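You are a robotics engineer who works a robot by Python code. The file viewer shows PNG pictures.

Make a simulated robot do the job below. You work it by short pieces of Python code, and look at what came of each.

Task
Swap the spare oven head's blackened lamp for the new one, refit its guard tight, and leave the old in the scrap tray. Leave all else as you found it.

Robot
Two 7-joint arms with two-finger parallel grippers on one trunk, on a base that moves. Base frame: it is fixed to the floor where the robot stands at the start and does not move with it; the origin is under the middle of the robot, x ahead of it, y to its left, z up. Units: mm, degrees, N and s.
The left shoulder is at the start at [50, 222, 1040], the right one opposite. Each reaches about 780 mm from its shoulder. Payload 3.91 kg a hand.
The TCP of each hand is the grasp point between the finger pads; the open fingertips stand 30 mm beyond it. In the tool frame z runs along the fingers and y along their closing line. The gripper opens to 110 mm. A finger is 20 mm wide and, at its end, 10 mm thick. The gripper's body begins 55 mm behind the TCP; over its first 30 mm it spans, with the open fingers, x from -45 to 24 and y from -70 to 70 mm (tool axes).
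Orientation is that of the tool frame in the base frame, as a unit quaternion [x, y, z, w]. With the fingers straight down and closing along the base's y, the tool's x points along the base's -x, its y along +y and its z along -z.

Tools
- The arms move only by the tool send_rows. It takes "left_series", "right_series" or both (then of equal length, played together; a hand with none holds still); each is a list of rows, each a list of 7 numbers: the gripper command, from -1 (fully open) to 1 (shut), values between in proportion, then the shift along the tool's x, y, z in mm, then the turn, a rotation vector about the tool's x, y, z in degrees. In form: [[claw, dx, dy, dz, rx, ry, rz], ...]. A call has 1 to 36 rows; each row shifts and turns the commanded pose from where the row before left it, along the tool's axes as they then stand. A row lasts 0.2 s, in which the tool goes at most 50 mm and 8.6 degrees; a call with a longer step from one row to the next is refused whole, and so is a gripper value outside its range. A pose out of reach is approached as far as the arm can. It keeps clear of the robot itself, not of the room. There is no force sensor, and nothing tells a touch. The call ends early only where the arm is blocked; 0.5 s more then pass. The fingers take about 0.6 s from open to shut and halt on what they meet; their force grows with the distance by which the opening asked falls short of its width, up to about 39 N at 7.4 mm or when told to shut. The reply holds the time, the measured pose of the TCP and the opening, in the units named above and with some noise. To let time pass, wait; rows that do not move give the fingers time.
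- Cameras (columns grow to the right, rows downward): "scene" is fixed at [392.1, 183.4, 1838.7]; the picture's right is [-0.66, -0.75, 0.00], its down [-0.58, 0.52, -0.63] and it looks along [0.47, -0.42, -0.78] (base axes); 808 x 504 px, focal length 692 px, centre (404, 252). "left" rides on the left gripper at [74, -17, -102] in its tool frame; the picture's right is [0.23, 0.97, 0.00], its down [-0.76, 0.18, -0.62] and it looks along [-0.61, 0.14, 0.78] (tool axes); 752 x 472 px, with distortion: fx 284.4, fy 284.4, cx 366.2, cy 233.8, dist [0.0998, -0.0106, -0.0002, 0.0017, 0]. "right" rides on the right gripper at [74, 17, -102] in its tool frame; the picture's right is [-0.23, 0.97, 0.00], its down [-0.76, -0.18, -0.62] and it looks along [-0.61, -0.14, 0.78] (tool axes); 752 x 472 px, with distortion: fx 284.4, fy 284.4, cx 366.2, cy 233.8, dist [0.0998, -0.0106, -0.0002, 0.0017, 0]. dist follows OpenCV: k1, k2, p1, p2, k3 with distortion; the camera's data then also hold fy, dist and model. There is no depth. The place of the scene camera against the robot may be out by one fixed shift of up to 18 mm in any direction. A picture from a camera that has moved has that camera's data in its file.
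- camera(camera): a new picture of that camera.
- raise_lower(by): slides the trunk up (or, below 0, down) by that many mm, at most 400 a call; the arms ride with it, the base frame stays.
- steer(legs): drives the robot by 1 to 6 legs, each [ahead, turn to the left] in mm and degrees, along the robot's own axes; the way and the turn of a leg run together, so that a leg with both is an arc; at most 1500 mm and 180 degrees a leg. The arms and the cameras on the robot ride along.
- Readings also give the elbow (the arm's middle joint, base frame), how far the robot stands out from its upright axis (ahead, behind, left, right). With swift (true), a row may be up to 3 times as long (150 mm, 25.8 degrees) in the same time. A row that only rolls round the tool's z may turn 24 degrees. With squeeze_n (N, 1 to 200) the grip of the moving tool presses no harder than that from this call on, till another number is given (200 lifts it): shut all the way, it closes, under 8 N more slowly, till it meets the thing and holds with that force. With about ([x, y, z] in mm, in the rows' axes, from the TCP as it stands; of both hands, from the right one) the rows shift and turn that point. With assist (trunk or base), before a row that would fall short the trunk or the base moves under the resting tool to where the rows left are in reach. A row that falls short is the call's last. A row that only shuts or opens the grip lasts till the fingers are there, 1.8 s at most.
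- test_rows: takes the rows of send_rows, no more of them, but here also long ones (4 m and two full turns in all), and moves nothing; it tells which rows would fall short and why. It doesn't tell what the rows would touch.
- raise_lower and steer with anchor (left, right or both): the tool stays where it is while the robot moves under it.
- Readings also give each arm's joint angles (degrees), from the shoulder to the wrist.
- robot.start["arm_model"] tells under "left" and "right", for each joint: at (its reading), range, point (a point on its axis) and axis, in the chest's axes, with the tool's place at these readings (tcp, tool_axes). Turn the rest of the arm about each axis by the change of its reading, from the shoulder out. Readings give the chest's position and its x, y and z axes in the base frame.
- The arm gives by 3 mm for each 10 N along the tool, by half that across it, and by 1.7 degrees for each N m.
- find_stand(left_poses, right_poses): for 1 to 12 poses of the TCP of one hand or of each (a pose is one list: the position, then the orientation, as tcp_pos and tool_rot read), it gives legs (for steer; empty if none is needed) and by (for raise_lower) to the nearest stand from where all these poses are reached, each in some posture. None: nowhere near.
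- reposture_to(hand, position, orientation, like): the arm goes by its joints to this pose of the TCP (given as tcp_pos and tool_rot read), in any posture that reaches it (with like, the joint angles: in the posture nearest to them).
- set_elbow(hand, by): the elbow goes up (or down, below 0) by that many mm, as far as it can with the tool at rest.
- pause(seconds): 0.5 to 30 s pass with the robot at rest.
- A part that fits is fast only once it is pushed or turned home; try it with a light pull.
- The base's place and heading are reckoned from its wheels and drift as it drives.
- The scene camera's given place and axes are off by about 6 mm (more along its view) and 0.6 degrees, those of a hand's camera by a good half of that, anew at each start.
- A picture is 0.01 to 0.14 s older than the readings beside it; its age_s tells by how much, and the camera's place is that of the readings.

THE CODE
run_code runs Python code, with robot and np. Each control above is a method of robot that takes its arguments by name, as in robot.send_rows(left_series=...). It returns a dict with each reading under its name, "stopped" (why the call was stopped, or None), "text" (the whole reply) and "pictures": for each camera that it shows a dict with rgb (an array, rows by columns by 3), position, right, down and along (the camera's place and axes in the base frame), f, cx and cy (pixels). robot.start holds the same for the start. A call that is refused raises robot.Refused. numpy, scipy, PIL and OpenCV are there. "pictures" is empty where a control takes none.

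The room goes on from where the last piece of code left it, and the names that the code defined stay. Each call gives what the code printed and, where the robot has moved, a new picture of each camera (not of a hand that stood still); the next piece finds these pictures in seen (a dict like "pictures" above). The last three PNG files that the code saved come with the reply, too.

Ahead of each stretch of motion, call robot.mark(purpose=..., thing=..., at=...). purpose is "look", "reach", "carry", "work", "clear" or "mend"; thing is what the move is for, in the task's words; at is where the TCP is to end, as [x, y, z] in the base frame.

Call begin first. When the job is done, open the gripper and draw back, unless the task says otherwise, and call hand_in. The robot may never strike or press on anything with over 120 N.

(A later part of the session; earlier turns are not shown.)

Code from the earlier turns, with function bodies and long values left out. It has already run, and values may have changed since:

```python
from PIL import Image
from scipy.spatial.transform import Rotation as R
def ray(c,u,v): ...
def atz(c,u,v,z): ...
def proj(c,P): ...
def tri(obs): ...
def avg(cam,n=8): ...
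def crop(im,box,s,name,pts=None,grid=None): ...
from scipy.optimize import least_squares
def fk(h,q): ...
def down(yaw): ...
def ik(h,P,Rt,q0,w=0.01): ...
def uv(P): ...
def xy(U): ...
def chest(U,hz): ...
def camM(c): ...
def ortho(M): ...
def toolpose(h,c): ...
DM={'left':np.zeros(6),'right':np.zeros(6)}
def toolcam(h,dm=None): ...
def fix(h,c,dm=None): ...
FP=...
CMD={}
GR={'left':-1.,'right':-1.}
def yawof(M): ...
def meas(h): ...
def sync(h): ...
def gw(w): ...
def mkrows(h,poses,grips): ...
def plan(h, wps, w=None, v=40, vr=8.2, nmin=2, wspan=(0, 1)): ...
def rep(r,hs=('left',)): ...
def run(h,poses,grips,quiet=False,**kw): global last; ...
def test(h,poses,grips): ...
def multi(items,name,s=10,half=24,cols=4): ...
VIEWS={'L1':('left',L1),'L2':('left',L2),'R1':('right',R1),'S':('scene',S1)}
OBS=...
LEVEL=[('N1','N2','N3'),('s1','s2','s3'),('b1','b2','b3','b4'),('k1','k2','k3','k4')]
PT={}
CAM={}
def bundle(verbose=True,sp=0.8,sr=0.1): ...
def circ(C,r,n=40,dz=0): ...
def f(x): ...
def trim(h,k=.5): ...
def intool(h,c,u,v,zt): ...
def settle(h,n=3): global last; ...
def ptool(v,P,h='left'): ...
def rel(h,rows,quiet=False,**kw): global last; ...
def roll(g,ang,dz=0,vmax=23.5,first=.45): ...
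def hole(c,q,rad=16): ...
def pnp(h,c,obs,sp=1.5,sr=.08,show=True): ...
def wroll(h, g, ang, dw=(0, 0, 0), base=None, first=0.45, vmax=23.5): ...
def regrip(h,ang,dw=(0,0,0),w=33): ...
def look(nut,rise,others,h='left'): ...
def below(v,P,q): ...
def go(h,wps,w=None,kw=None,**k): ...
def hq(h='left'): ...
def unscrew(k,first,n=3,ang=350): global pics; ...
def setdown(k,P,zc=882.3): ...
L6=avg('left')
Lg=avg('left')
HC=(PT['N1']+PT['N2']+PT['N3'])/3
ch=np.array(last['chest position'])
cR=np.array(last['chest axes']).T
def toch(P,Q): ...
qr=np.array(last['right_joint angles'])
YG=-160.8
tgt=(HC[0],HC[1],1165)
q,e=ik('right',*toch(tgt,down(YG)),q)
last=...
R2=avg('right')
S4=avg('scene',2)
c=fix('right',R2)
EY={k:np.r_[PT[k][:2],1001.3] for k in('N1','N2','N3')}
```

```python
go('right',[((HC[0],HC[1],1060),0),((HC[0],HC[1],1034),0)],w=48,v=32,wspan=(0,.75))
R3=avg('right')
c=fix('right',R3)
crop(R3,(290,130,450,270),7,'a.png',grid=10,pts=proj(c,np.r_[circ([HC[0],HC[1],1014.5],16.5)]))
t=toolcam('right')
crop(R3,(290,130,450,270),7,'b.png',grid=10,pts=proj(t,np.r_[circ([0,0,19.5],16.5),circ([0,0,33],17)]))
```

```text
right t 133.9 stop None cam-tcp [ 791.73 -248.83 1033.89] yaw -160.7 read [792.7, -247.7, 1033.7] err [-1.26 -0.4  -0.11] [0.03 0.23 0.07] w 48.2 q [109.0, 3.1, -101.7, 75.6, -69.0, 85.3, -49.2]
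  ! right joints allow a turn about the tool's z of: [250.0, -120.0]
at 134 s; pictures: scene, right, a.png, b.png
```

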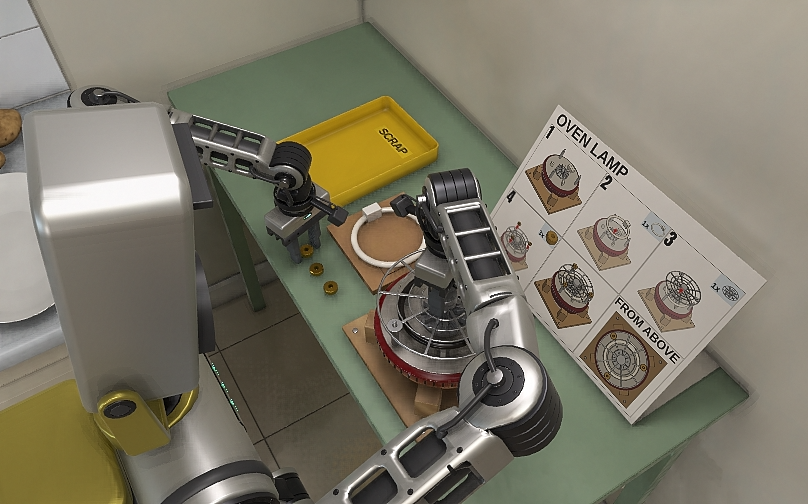

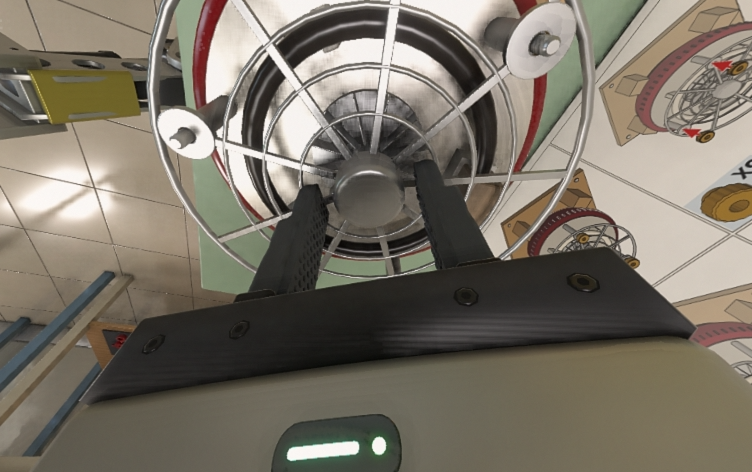

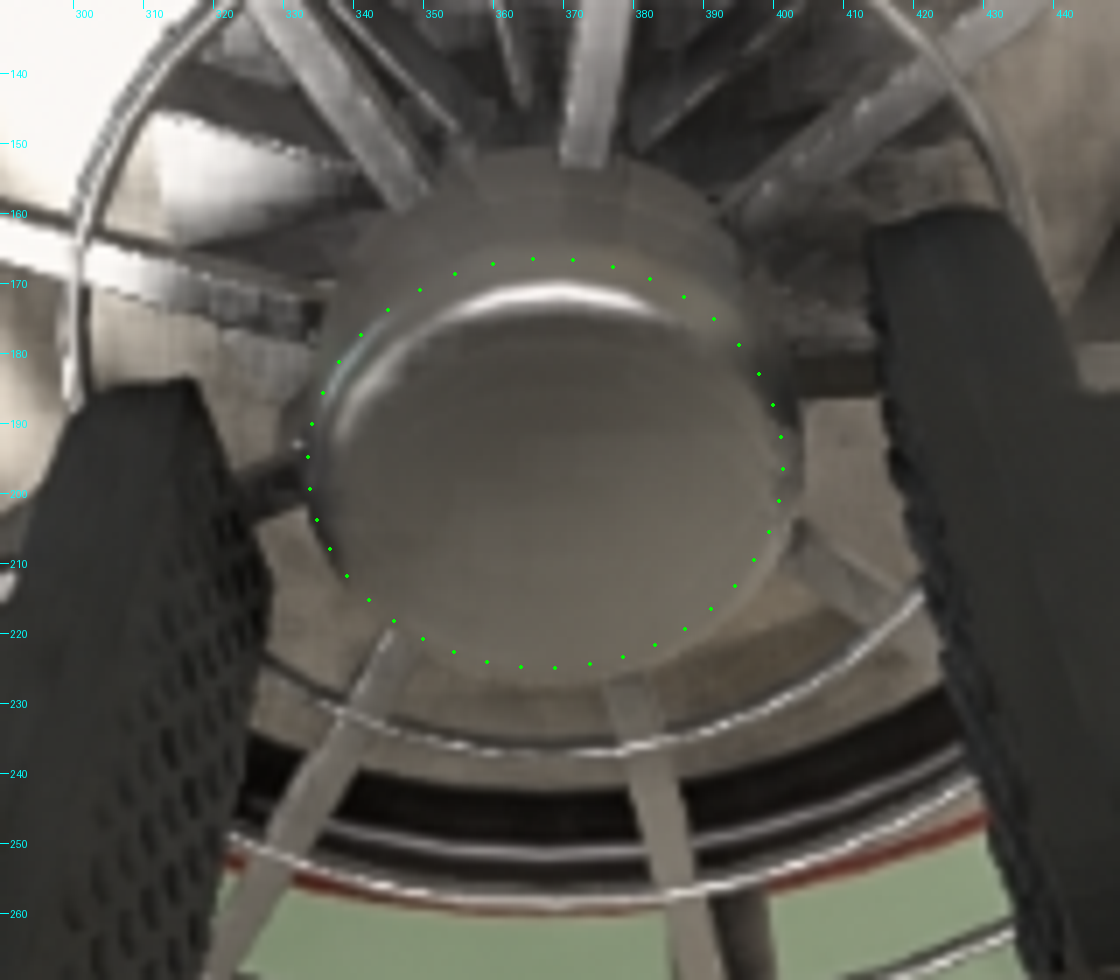

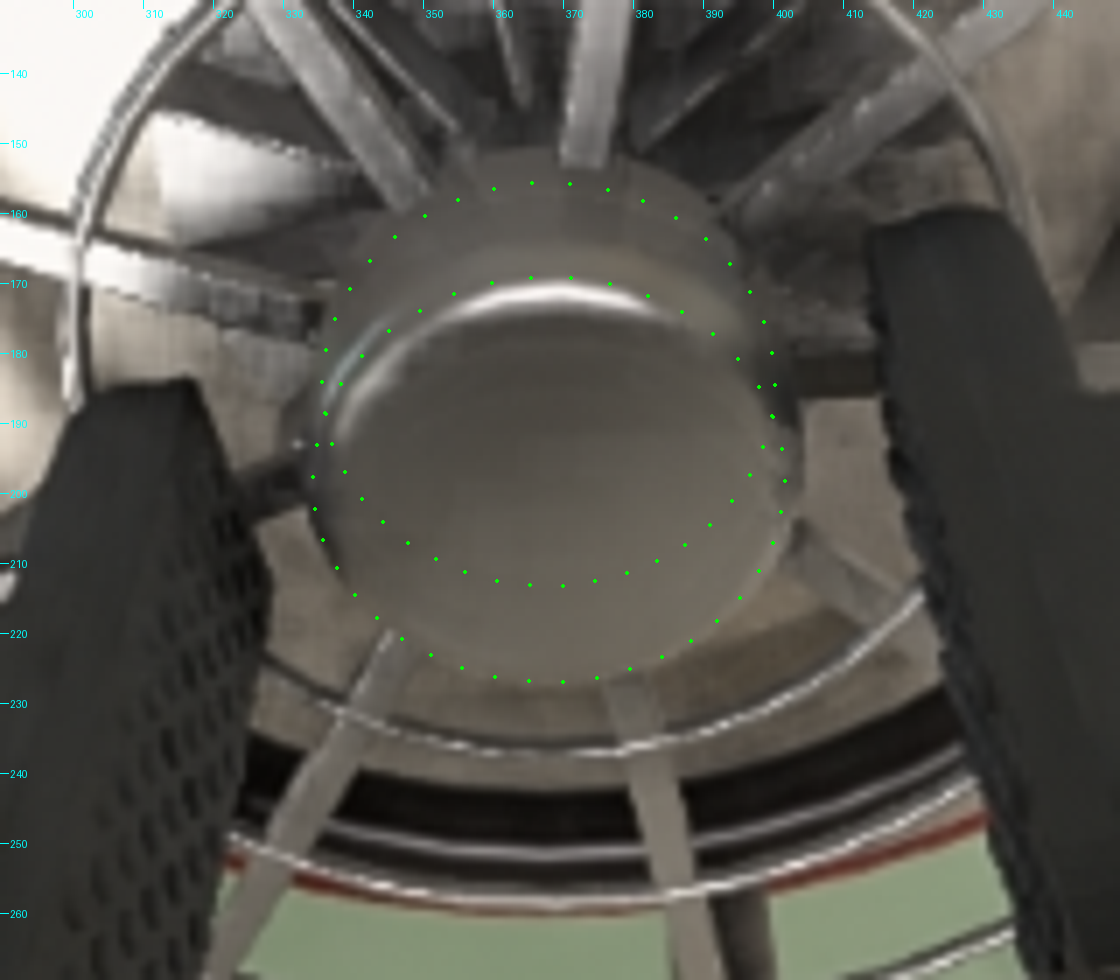

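```python
robot.mark(purpose="carry",thing="guard, off its studs and aside",at=[490,-140,1120])
rel('right',[[1,0,0,0,0,0,0]])
G0=avg('right'); G0cmd=CMD['right']
rel('right',[[1,0,0,-3,0,0,0],[1,0,0,-5,0,0,0],[1,0,0,-6,0,0,0],[1,0,0,-4,0,0,0]])
G1=avg('right'); G1cmd=CMD['right']
multi([(G0,(186,133)),(G0,(540,43)),(G1,(186,133)),(G1,(540,43))],'a.png',half=43,s=7,cols=2)
```

```text
right t 134.4 stop None cam-tcp [ 793.19 -249.59 1034.5 ] yaw -160.6 read [792.7, -249.6, 1034.9] err [ 0.19 -1.17  0.5 ] [-0.2  -0.02  0.19] w 33.9 q [109.1, 3.2, -101.6, 75.8, -69.1, 85.0, -49.1]
  ! right joints allow a turn about the tool's z of: [250.0, -120.0]
right t 135.7 stop None cam-tcp [ 791.74 -249.34 1051.24] yaw -160.7 read [791.5, -249.3, 1051.4] err [-1.25 -0.92 -0.76] [-0.12 -0.06  0.11] w 33.9 q [110.5, 3.2, -100.4, 74.9, -68.0, 86.9, -49.7]
  ! right joints allow a turn about the tool's z of: [250.0, -120.0]
at 136 s; pictures: scene, right, a.png
```

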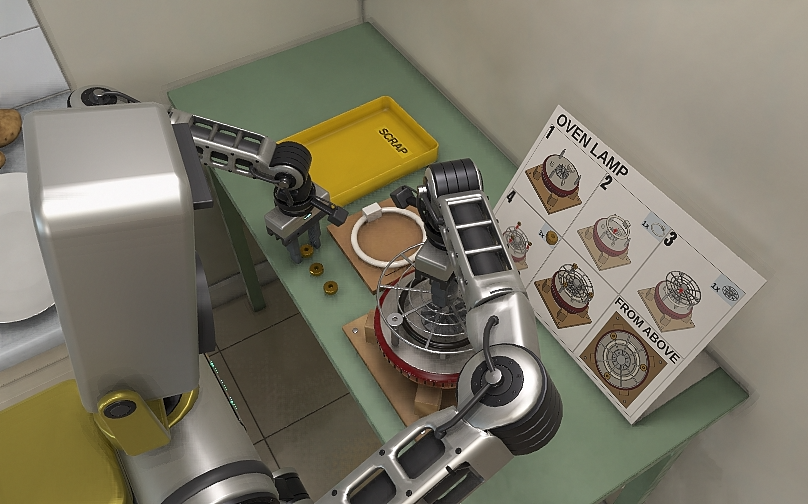

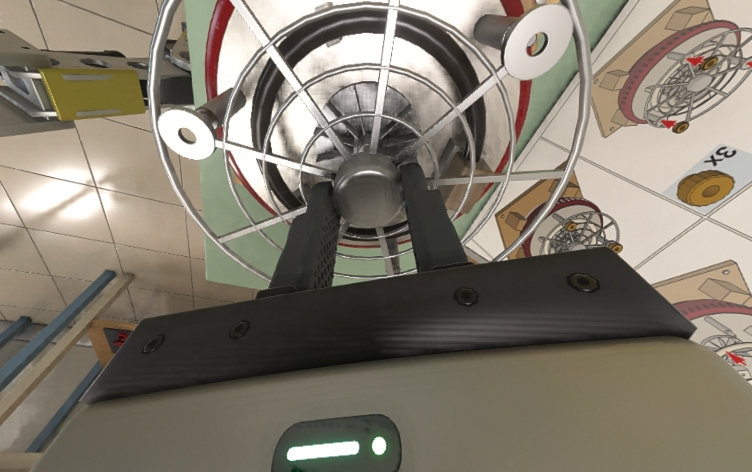

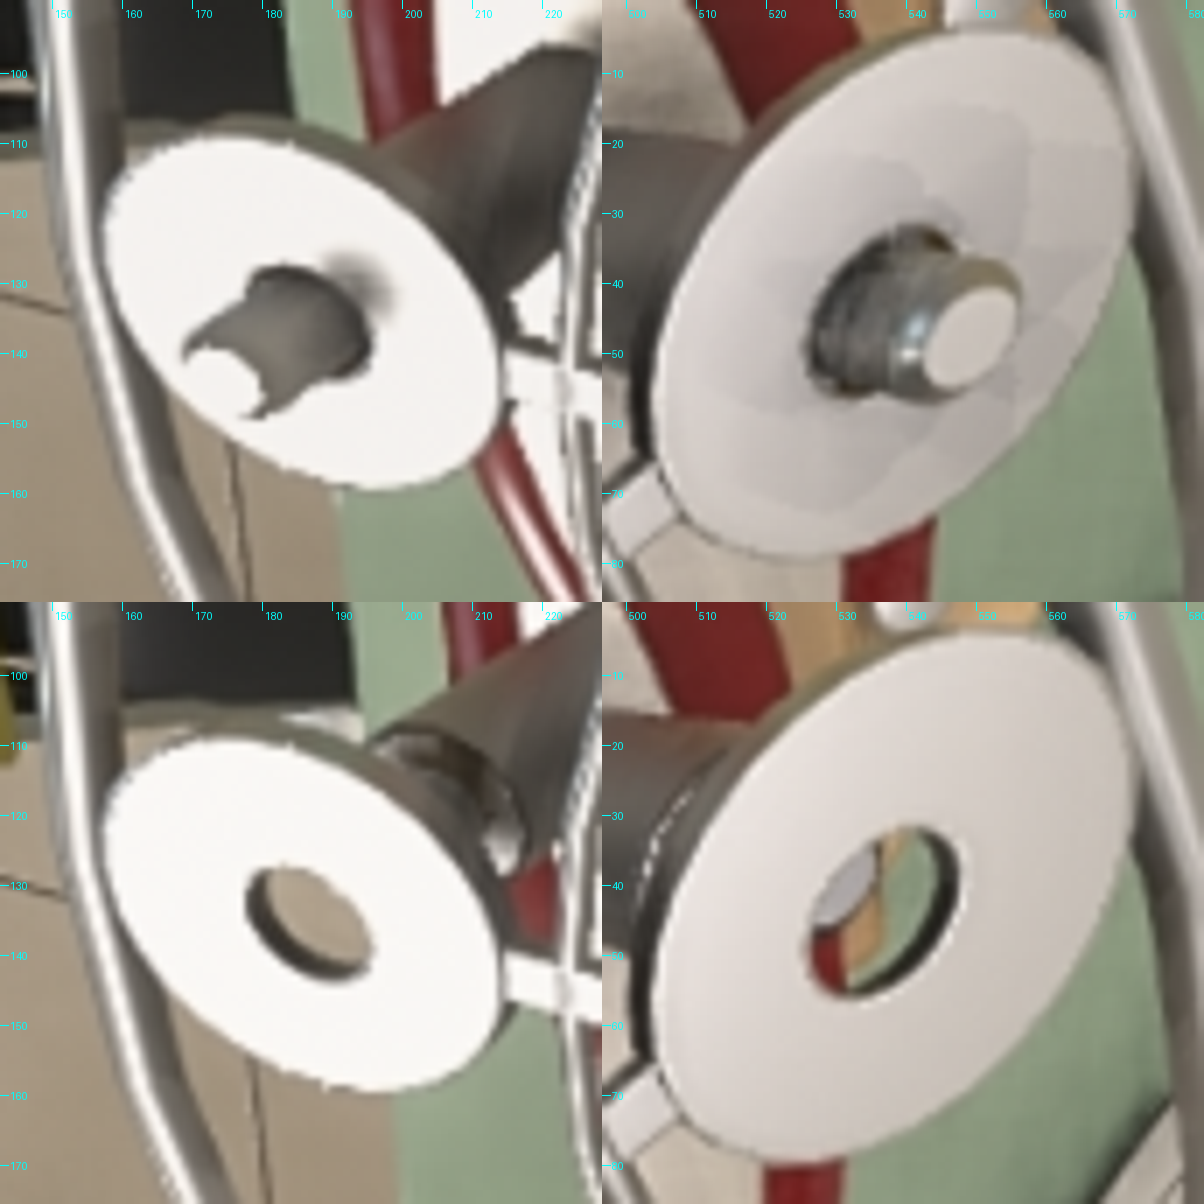

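```python
CAM['R2']=fix('right',R2)
o=dict(op=[('Lg',163.5,72),('L1',351.5,151.1),('R2',448.4,115)],om=[('Lg',238.5,85.5),('L1',332.7,147.1)],ip=[('Lg',177,117),('L1',351.9,143.1),('R2',431.7,111.3)],im=[('Lg',244,126.5),('L1',333.1,139.7),('R2',420.2,144)])
OB={}
for k,v in o.items():
    X,e=tri([(CAM[a],u,w) for a,u,w in v]); OB[k]=X; print(k,X,np.round(e,1))
BC=np.mean(list(OB.values()),0); print(BC,BC-HC,np.degrees(np.arctan2(*(BC-HC)[1::-1])),np.degrees(np.arctan2(*(OB['op']+OB['ip']-OB['om']-OB['im'])[1::-1])))
NB=np.mean([PT[k] for k in('k1','k2','k3','k4')],0); print(NB,np.degrees(np.arctan2(*(PT['k1']+PT['k4']-PT['k2']-PT['k3'])[1::-1])))
for n,(u,v,z) in dict(tr1=(264,151,890),tr2=(387,95,890),tr3=(439,145,890),tr4=(310,210,890)).items(): print(n,uv(atz(CAM['S'],u,v,z)))
for n,(u,v) in dict(a=(552,101),b=(661,123),c=(553,246)).items(): print(n,uv(atz(CAM['L1'],u,v,890)))
```

```text
op [ 794.85 -323.55  989.44] [0.4 1.3 1.1]
om [ 764.9  -318.17  988.94] [0.3 0.3]
ip [ 796.21 -307.19  993.56] [0.4 0.3 0.3]
im [ 766.55 -303.18  995.14] [0.7 0.5 1. ]
[ 780.63 -313.02  991.77] [-12.36 -64.6  -24.58] -100.83502229543723 -8.947917218209048
[1086.17 -349.51  885.69] 81.59023479633233
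tr1 [1376.96  -52.23  890.  ]
tr2 [1393.96 -350.93  890.  ]
tr3 [1202.22 -356.62  890.  ]
tr4 [1184.97  -56.27  890.  ]
a [1172.81  -55.82  890.  ]
b [1380.94  -52.85  890.  ]
c [1393.7 -355.   890. ]
at 136 s; pictures: none, as the robot has not moved
```

```python
def both(pl,pr,dl=0,dr=0,**kw):
    global last
    S={}
    n=max(len(pl[0])+dl,len(pr[0])+dr)
    for h,(ps,gs),d in(('left',pl,dl),('right',pr,dr)):
        ps=[CMD[h]]*d+list(ps); gs=[GR[h]]*d+list(gs); ps+= [ps[-1]]*(n-len(ps)); gs+=[gs[-1]]*(n-len(gs)); S[h]=(ps,gs)
    rows={h+'_series':mkrows(h,*S[h]) for h in S}
    t=robot.test_rows(**rows)['text']
    if 'every row is in reach' not in t: raise RuntimeError(t)
    print('min tcp distance',min(np.linalg.norm(a[0]-b[0]) for a,b in zip(S['left'][0],S['right'][0])))
    last=robot.send_rows(**rows,**kw)
    for h in S: CMD[h]=(np.array(S[h][0][-1][0]),S[h][0][-1][1]); GR[h]=float(S[h][1][-1])
    rep(last,('left','right'))
    if last['stopped']: raise RuntimeError('stopped')
GR['right']=1.
CMD['left']=(np.array([1110.0,-209.0,884.2]),CMD['left'][1]); p=CMD['left'][0]; y=yawof(CMD['left'][1])
pr=plan('right',[((785,-246,1085),0),((640,-195,1115),0),((490,-140,1120),0)],v=40)
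pl=plan('left',[((p[0],p[1],920),0),((1075,-225,1040),(-10.8-y)*.3),((900,-290,1085),(-10.8-y)*.8),((781,-313.5,1062),-10.8-y)],w=38,v=42)
robot.mark(purpose="reach",thing="blackened lamp's plug block (right hand holds the guard aside)",at=[781,-313,1008])
both(pl,pr,dl=2)
L7=avg('left'); S5=avg('scene',4); c=fix('left',L7)
crop(L7,(280,90,470,260),6,'a.png',grid=10,pts=proj(c,list(OB.values())))
```

```text
min tcp distance 343.72554458462935
left t 139.2 stop None cam-tcp [ 782.1  -312.83 1061.87] yaw -10.8 read [781.9, -312.1, 1062.2] err [ 1.1   0.67 -0.13] [ 0.11  0.1  -0.05] w 37.3 q [109.9, 11.8, -102.7, 67.5, -68.7, 90.0, -37.9]
right t 139.2 stop None cam-tcp [ 490.94 -141.56 1120.37] yaw -160.6 read [491.8, -142.5, 1120.9] err [ 0.94 -1.56  0.37] [-0.23 -0.05  0.2 ] w 33.9 q [123.7, 58.8, -100.8, 106.0, -68.3, 102.7, -70.9]
  ! left joints allow a turn about the tool's z of: [130.0, -230.0]
  ! right joints allow a turn about the tool's z of: [250.0, -100.0]
at 139 s; pictures: scene, right, left, a.png
```

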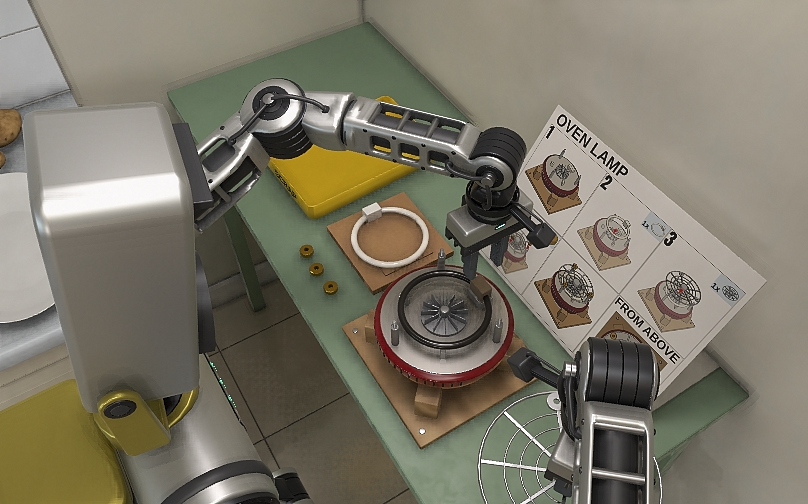

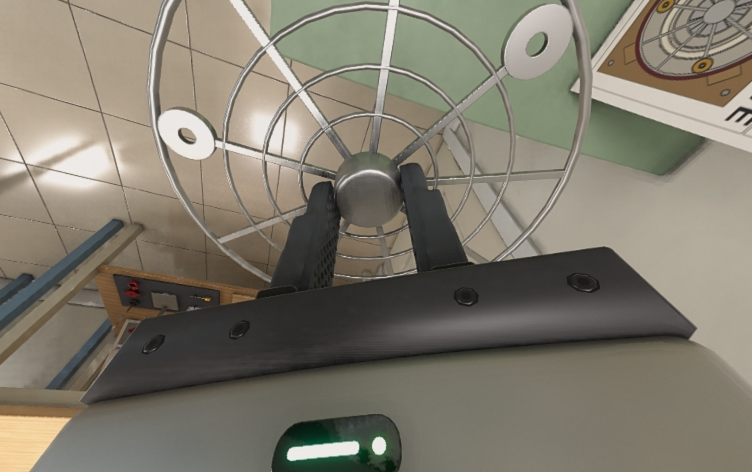

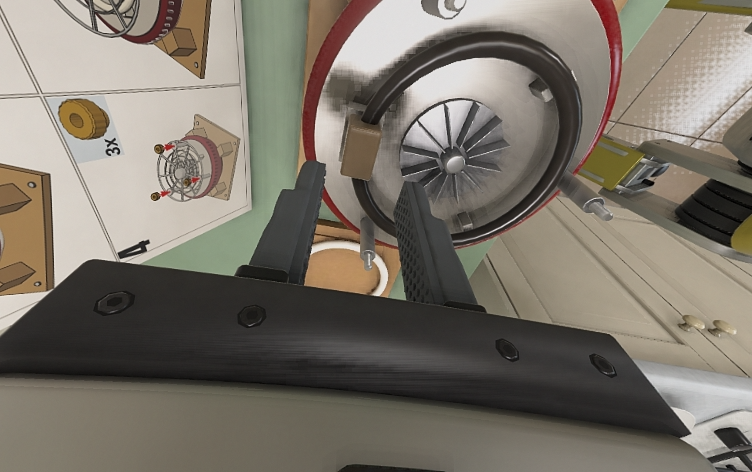

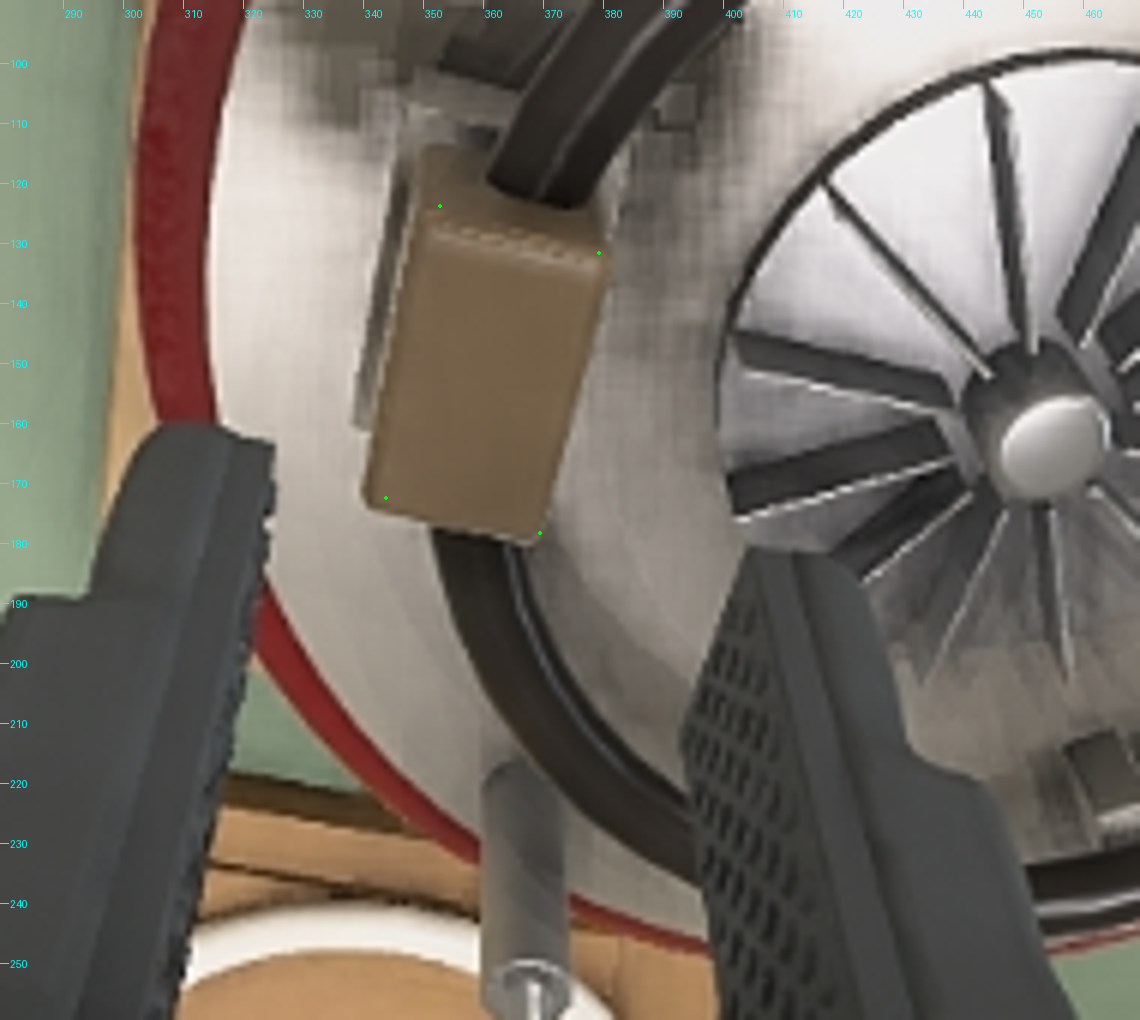

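```python
multi([(L7,(368,260)),(L7,(600,210)),(L7,(443,24)),(S5,(441,258)),(S5,(394,328)),(S5,(498,326)),(S5,(482,286)),(Lg,(24,130))],'a.png',half=24,s=8,cols=4)
crop(S5,(370,240,520,390),8,'b.png',grid=10)
```

```text
at 139 s; pictures: a.png, b.png
```

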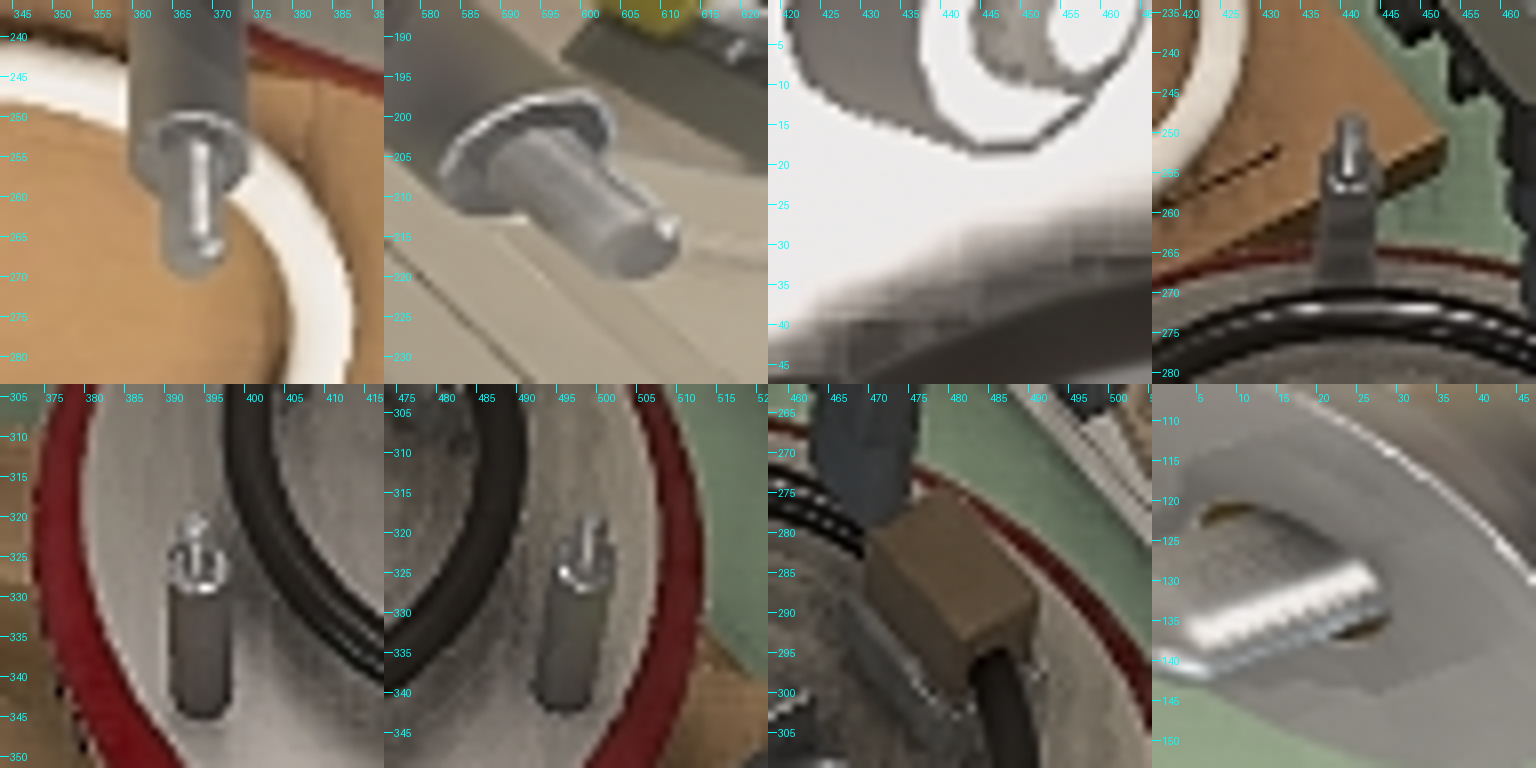

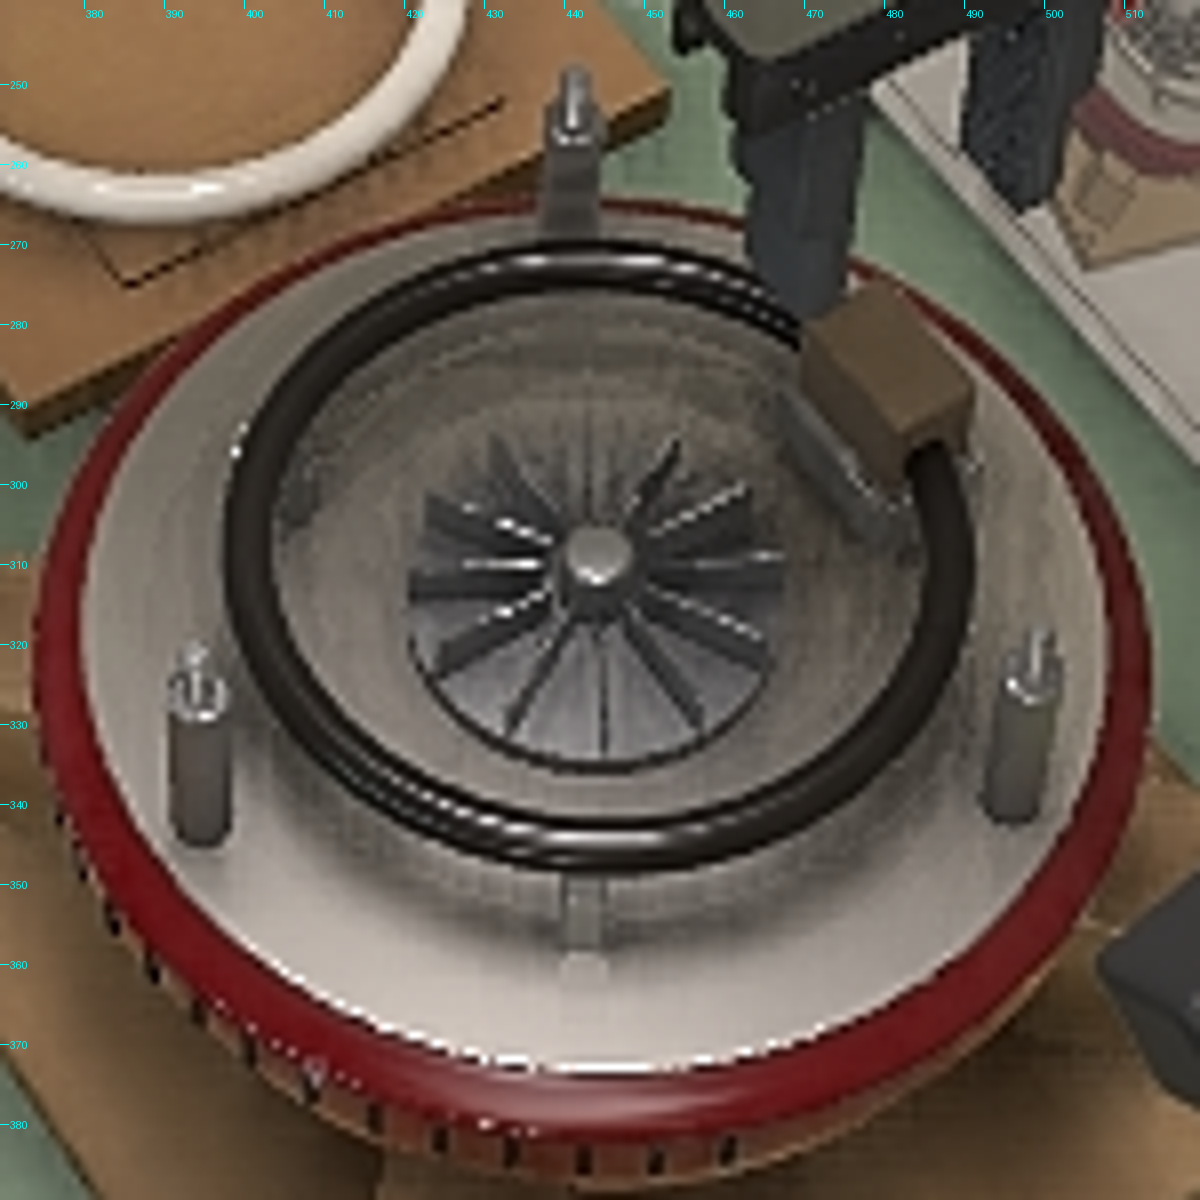

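```python
VERT=[('N1','T1'),('N2','T2'),('N3','T3'),('b1','b1b'),('b2','b2b')]
def bundle(verbose=True,sp=0.8,sr=0.1,show=None):
    vs=list(VIEWS); names=sorted({k for o in OBS.values() for k in o})
    names=[k for k in names if sum(k in o for o in OBS.values())>1]
    X0=[PT[k] if k in PT else tri([(CAM.get(v,VIEWS[v][1]),*OBS[v][k]) for v in vs if k in OBS[v]])[0] for k in names]
    TP={v:toolpose(*VIEWS[v]) for v in vs if VIEWS[v][0]!='scene'}
    def cams(x):
        dm={'left':x[:6],'right':x[6:12]}; C={}; T={h:toolcam(h,dm[h]) for h in dm}
        for i,v in enumerate(vs):
            h,c=VIEWS[v]; d=x[12+6*i:18+6*i]; c=dict(c); Q=R.from_rotvec(np.radians(d[3:])).as_matrix()
            if h=='scene':
                c['position']=c['position']+d[:3]; M=Q@camM(c)
            else:
                p,Rt=TP[v]; c['position']=p+d[:3]+Q@Rt@T[h]['position']; M=Q@Rt@camM(T[h])
            c['right'],c['down'],c['along']=M.T; C[v]=c
        return dm,C,T
    n0=12+6*len(vs)
    def f(x,sh=False):
        dm,C,T=cams(x); P=dict(zip(names,x[n0:].reshape(-1,3))); res=[]
        for h in dm:
            e=proj(T[h],np.array([a for a,b in FP[h]]))-np.array([b for a,b in FP[h]]); res+=[e.ravel()/1.,dm[h][:3]/5,dm[h][3:]/.35]
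        for i,v in enumerate(vs):
            d=x[12+6*i:18+6*i]; res+=[d[:3]/(12 if VIEWS[v][0]=='scene' else sp),d[3:]/(.7 if VIEWS[v][0]=='scene' else sr)]
            ks=[k for k in OBS[v] if k in P]
            if not ks: continue
            e=np.atleast_2d(proj(C[v],np.array([P[k] for k in ks])))-np.array([OBS[v][k] for k in ks]); res.append(e.ravel()/.45)
            if sh: print(v,'d',d,'rms %.2f'%np.sqrt((e**2).mean()),'worst',ks[np.argmax(np.abs(e).max(1))],'%.1f'%np.abs(e).max())
        for g in LEVEL:
            z=np.array([P[k][2] for k in g if k in P])
            if len(z): res.append((z-z.mean())/.2)
        for a,b in VERT: res.append((P[a]-P[b])[:2]/.15)
        return np.concatenate(res)
    s=least_squares(f,np.r_[DM['left'],DM['right'],np.zeros(6*len(vs)),np.ravel(X0)],loss='soft_l1',f_scale=2,max_nfev=25)
    dm,C,T=cams(s.x); DM.update(dm); CAM.update(C); PT.update(zip(names,s.x[n0:].reshape(-1,3)))
    sd=np.sqrt(np.diag(np.linalg.inv(s.jac.T@s.jac)))
    if verbose:
        f(s.x,True); print(DM,sd[:6])
        for i,k in enumerate(names):
            if show is None or k[0] in show: print(k,PT[k],sd[n0+3*i:n0+3*i+3])
VIEWS.update(L7=('left',L7),Lg=('left',Lg),R2=('right',R2),G0=('right',G0),L6=('left',L6))
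OBS['L7']=dict(T1=(367.7,267.5),T2=(606.7,216.8),om=(348.7,126.5),im=(381,133),ip=(368.5,180.5),op=(339.7,174))
OBS['Lg']=dict(op=(162.5,71),om=(239.5,85),ip=(176.5,118),im=(244.5,127.5),s1=(412.3,16.2))
OBS['R2']=dict(T1=(458.4,22.2),T2=(261.1,79.9),T3=(385.1,199.5),s2=(273.7,134.4))
OBS['G0']=dict(T1=(549,47.5),T2=(174,144.3))
OBS['L6']=dict(N3=tuple(hole(L6,(361,175),14)[0]))
OBS['S'].update(T1=(441.3,249.2),T2=(393.6,321.2),T3=(499.2,319.1),op=(479,274.3),ip=(469.3,280.7),im=(481.5,293.5),om=(491.5,288))
LEVEL+=[('T1','T2','T3'),('op','om','ip','im')]
bundle(show='NToik')
BC=np.mean([PT[k] for k in('op','om','ip','im')],0); HC=(PT['N1']+PT['N2']+PT['N3'])/3
print(BC,BC-HC,np.degrees(np.arctan2(*(BC-HC)[1::-1])),np.degrees(np.arctan2(*(PT['op']+PT['ip']-PT['om']-PT['im'])[1::-1])),np.linalg.norm(PT['op']-PT['om']),np.linalg.norm(PT['op']-PT['ip']))
print(ptool('L7',BC))
```

```text
L1 d [ 0.51 -0.64  0.17 -0.07 -0.03 -0.1 ] rms 0.35 worst k1 1.1
L2 d [ 0.83  0.66  0.02 -0.01 -0.01  0.11] rms 0.22 worst b2b 0.6
R1 d [ 0.04  0.18 -0.15  0.    0.    0.02] rms 0.16 worst N3 0.2
S d [ 1.94  1.98 -0.22  0.39 -0.17 -0.5 ] rms 0.27 worst ip 1.1
L3 d [-0.31 -0.42 -0.07  0.07 -0.03  0.15] rms 0.25 worst b2b 0.7
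L4 d [-0.86 -0.39  0.46 -0.02 -0.01 -0.03] rms 0.04 worst k1 0.1
L5 d [-0.31 -0.19  0.27 -0.   -0.   -0.03] rms 0.11 worst N1 0.2
L7 d [-0.9   0.62 -0.07  0.02  0.01 -0.01] rms 0.36 worst om 0.9
Lg d [ 0.14 -0.91 -0.32 -0.01  0.02 -0.01] rms 0.29 worst om 0.7
R2 d [ 0.73  1.17  0.29  0.02 -0.02 -0.01] rms 0.27 worst T3 0.6
G0 d [ 0.2   0.68 -0.99 -0.    0.01 -0.01] rms 0.07 worst T2 0.1
L6 d [-0.14 -0.63  0.28 -0.01  0.    0.  ] rms 0.08 worst N3 0.1
{'left': array([-3.02,  1.76,  7.86, -0.6 , -0.34, -0.11]), 'right': array([-0.84, -0.93,  1.74,  0.03,  0.03, -0.08])} [0.37 0.36 0.45 0.1  0.11 0.12]
N1 [ 859.13 -305.03 1017.45] [0.36 0.44 0.68]
N2 [ 809.29 -163.14 1017.45] [0.38 0.37 0.69]
N3 [ 711.53 -276.79 1017.53] [0.46 0.42 0.68]
T1 [ 859.13 -305.05 1009.83] [0.37 0.43 0.7 ]
T2 [ 809.25 -163.15 1009.87] [0.37 0.38 0.69]
T3 [ 711.55 -276.76 1009.74] [0.48 0.43 0.72]
im [ 768.36 -301.29  989.85] [0.53 0.45 1.02]
ip [ 798.75 -306.5   989.86] [0.63 0.46 1.02]
k1 [1079.44 -331.74  886.15] [1.27 1.26 1.41]
k2 [1075.32 -362.72  886.15] [1.25 1.29 1.43]
k3 [1093.34 -367.5   886.15] [1.41 1.34 1.43]
k4 [1098.33 -335.95  886.16] [1.41 1.27 1.43]
om [ 764.69 -319.74  989.85] [0.55 0.47 1.02]
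op [ 795.01 -325.41  989.82] [0.63 0.47 1.02]
[ 781.7  -313.23  989.85] [-11.61 -64.91 -27.63] -100.14390308392711 -10.159918209948927 30.84915369813518 19.279200645741234
[-0.84 -1.04 71.95]
at 139 s; pictures: none, as the robot has not moved
```

```python
def tcp_of(v,h='left'):
    t=toolcam(h); c=CAM[v]; M=camM(c)@camM(t).T; return c['position']-M@t['position'],R.from_matrix(M)
CMD['left']=tcp_of('L7'); y=yawof(CMD['left'][1]); print(CMD['left'][0],y)
go('left',[((BC[0],BC[1],1025),-10.15-y),((BC[0],BC[1],BC[2]+12),-10.15-y)],w=33,v=22)
L8=avg('left'); t=toolcam('left')
def boxpts(z0,L=31,W=19.3,H=26,off=(0,0)):
    o=[]
    for z in (z0,z0+H):
        for s in np.linspace(-1,1,7): o+=[(s*L/2,W/2,z),(s*L/2,-W/2,z),(L/2,s*W/2,z),(-L/2,s*W/2,z)]
    return np.array(o)+[off[0],off[1],0]
crop(L8,(290,120,450,270),7,'a.png',grid=10,pts=proj(t,boxpts(12)))
```

```text
[ 781.2  -312.21 1061.8 ] -10.853422362048931
left t 140.4 stop None cam-tcp [ 781.64 -315.27 1000.11] yaw -10.2 read [782.0, -314.8, 1002.1] err [-0.06 -2.04 -1.73] [-0.21 -0.39 -0.06] w 32.8 q [105.5, 12.0, -107.1, 70.3, -71.4, 83.0, -35.7]
  ! left joints allow a turn about the tool's z of: [130.0, -220.0]
at 140 s; pictures: scene, left, a.png
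```

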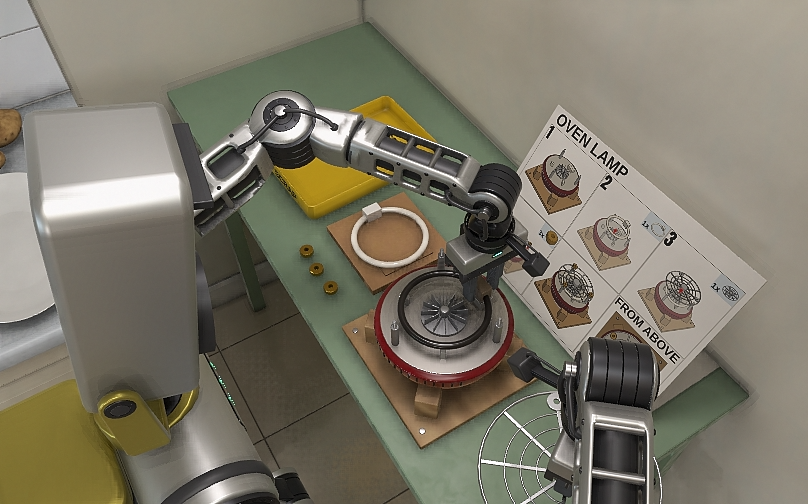

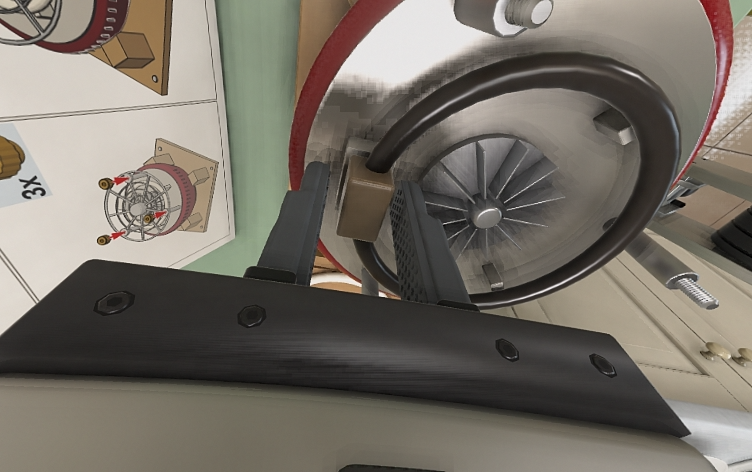

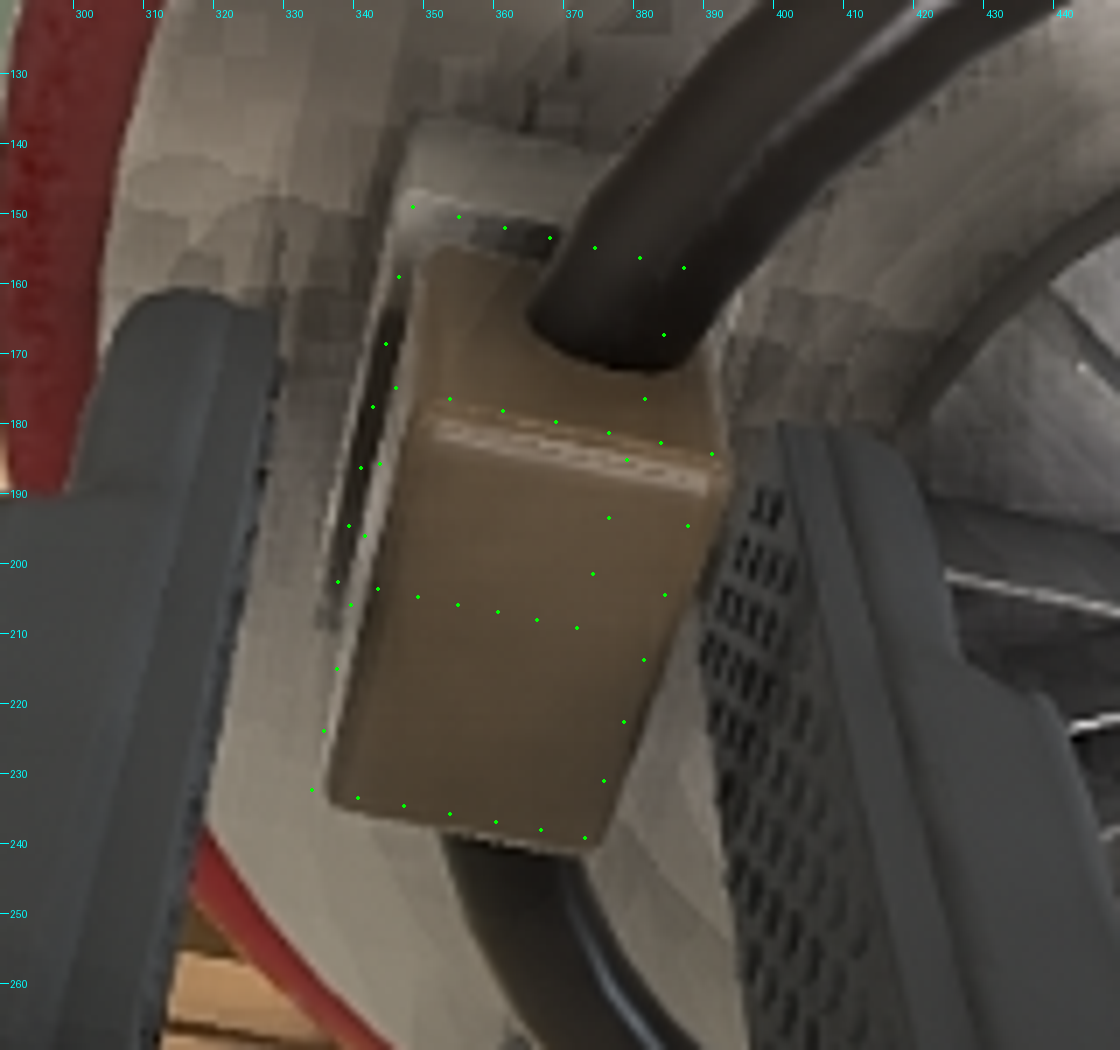

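```python
p,cc=pnp('left',L8,[(PT['om'],(347.3,177.3)),(PT['im'],(394.3,187.5)),(PT['ip'],(374.6,242)),(PT['op'],(335.8,234.7)),(PT['T3'],(541.5,11))])
CAM['L8']=cc; e=ptool('L8',BC); print(e)
robot.mark(purpose="work",thing="blackened lamp (pull out of its socket)",at=[782,-313,1030])
rel('left',[[gw(30),e[0],e[1],0,0,0,0],[1,0,0,0,0,0,0]])
O0=avg('left')
crop(O0,(290,120,450,270),7,'a.png',grid=10,pts=proj(t,boxpts(12)))
multi([(O0,(538,24)),(O0,(705,298))],'b.png',half=24,s=10)
```

```text
pnp tcp [ 781.65 -314.02  999.72] d [ 0.01  1.25 -0.39 -0.   -0.01  0.01] res [ 1.21  0.24 -1.42  0.01  0.33  0.07 -0.2  -0.12  0.04 -0.11]
[0.16 0.81 9.88]
left t 141.2 stop None cam-tcp [ 781.91 -314.66 1001.18] yaw -10.1 read [782.5, -313.1, 1000.3] err [ 0.23 -2.26 -0.66] [-0.38 -0.38  0.02] w 18.5 q [105.6, 12.2, -107.1, 70.8, -71.5, 82.8, -35.4]
  ! left joints allow a turn about the tool's z of: [130.0, -220.0]
at 141 s; pictures: scene, left, a.png, b.png
```

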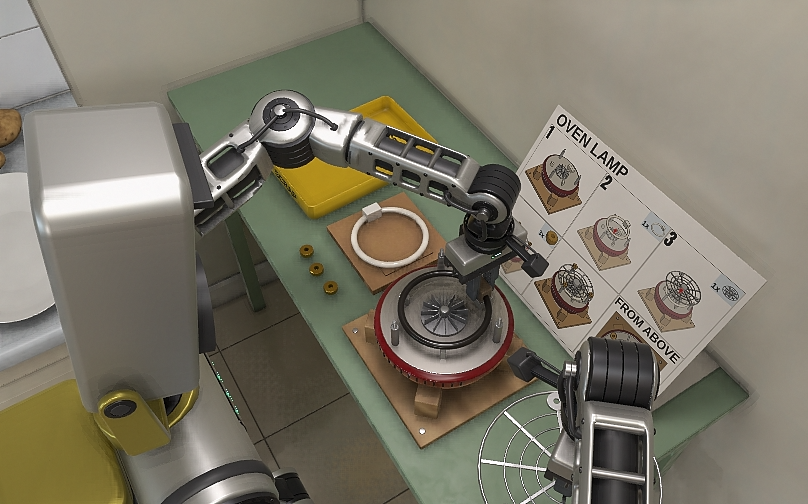

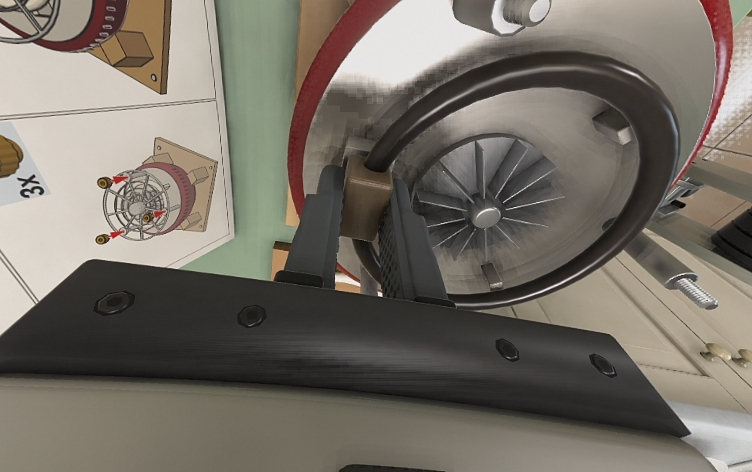

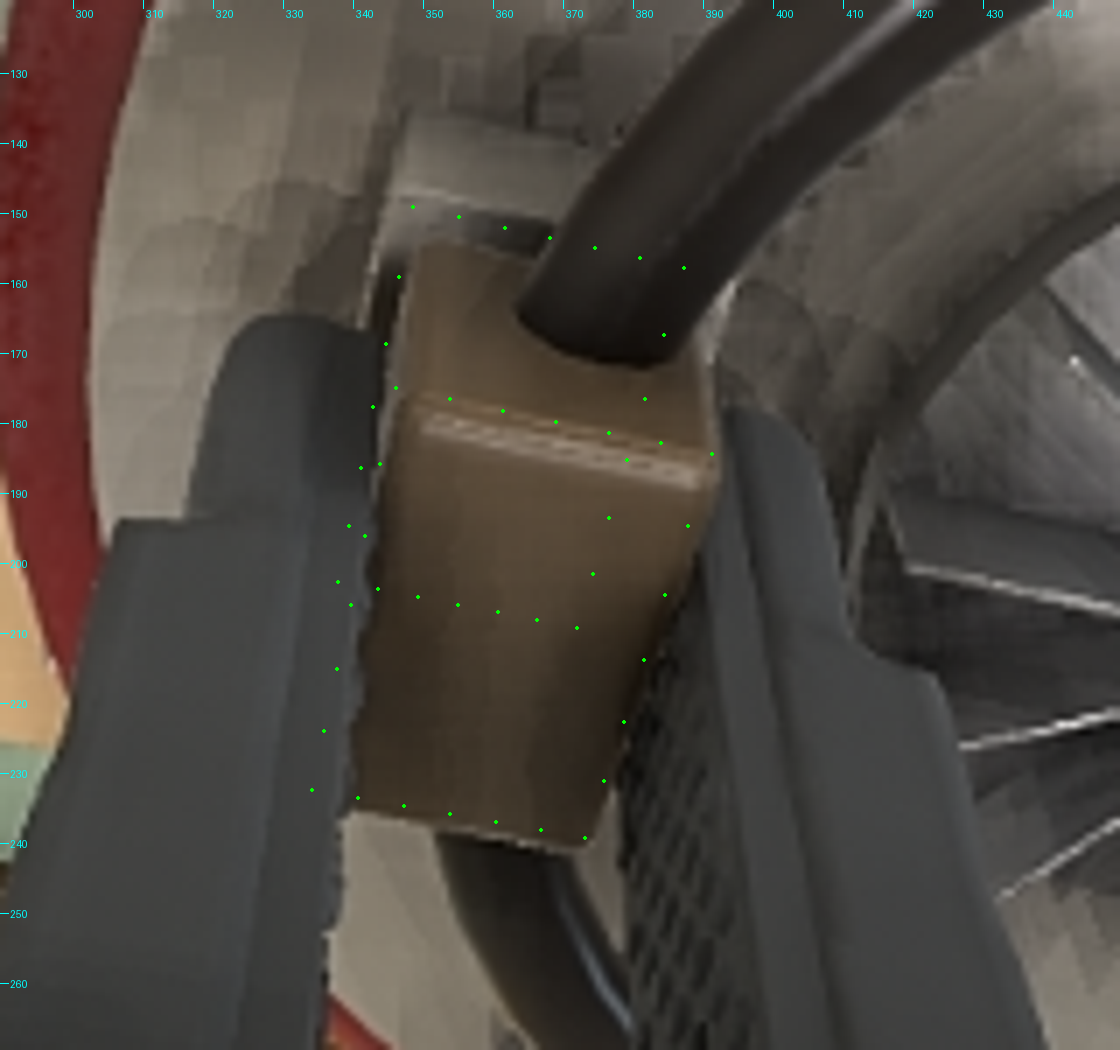

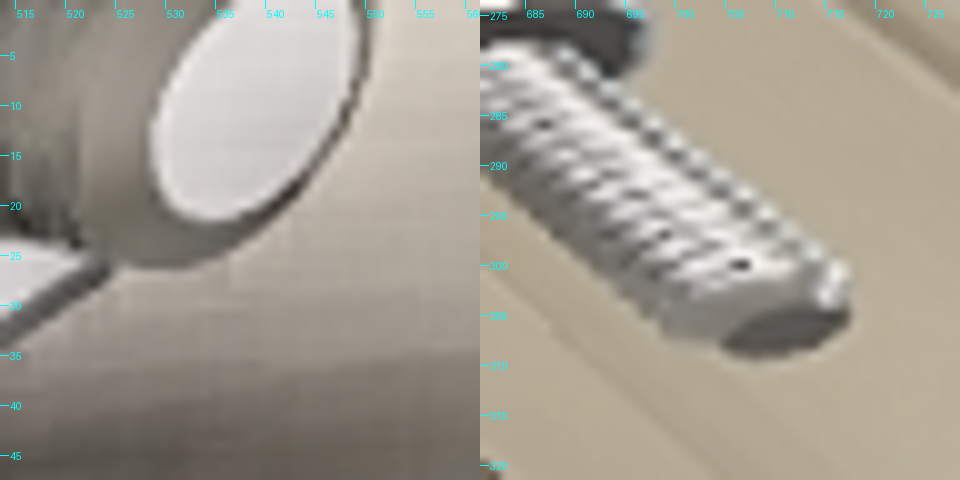

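```python
O0cmd=CMD['left']
rel('left',[[1,0,0,-2,0,0,0],[1,0,0,-3,0,0,0],[1,0,0,-3,0,0,0],[1,0,0,-4,0,0,0],[1,0,0,-4,0,0,0],[1,0,0,-4,0,0,0]])
O1=avg('left'); S6=avg('scene',4)
crop(O1,(290,100,450,250),7,'a.png',grid=10,pts=proj(t,boxpts(12)))
crop(S6,(370,240,520,390),7,'b.png',grid=10)
```

```text
left t 142.8 stop None cam-tcp [ 780.73 -313.31 1021.02] yaw -10.2 read [783.2, -313.3, 1021.1] err [-0.96 -0.9  -0.82] [-0.27 -0.33 -0.02] w 18.5 q [107.2, 12.0, -105.9, 69.9, -70.4, 85.1, -36.0]
  ! left joints allow a turn about the tool's z of: [130.0, -220.0]
at 143 s; pictures: scene, left, a.png, b.png
```

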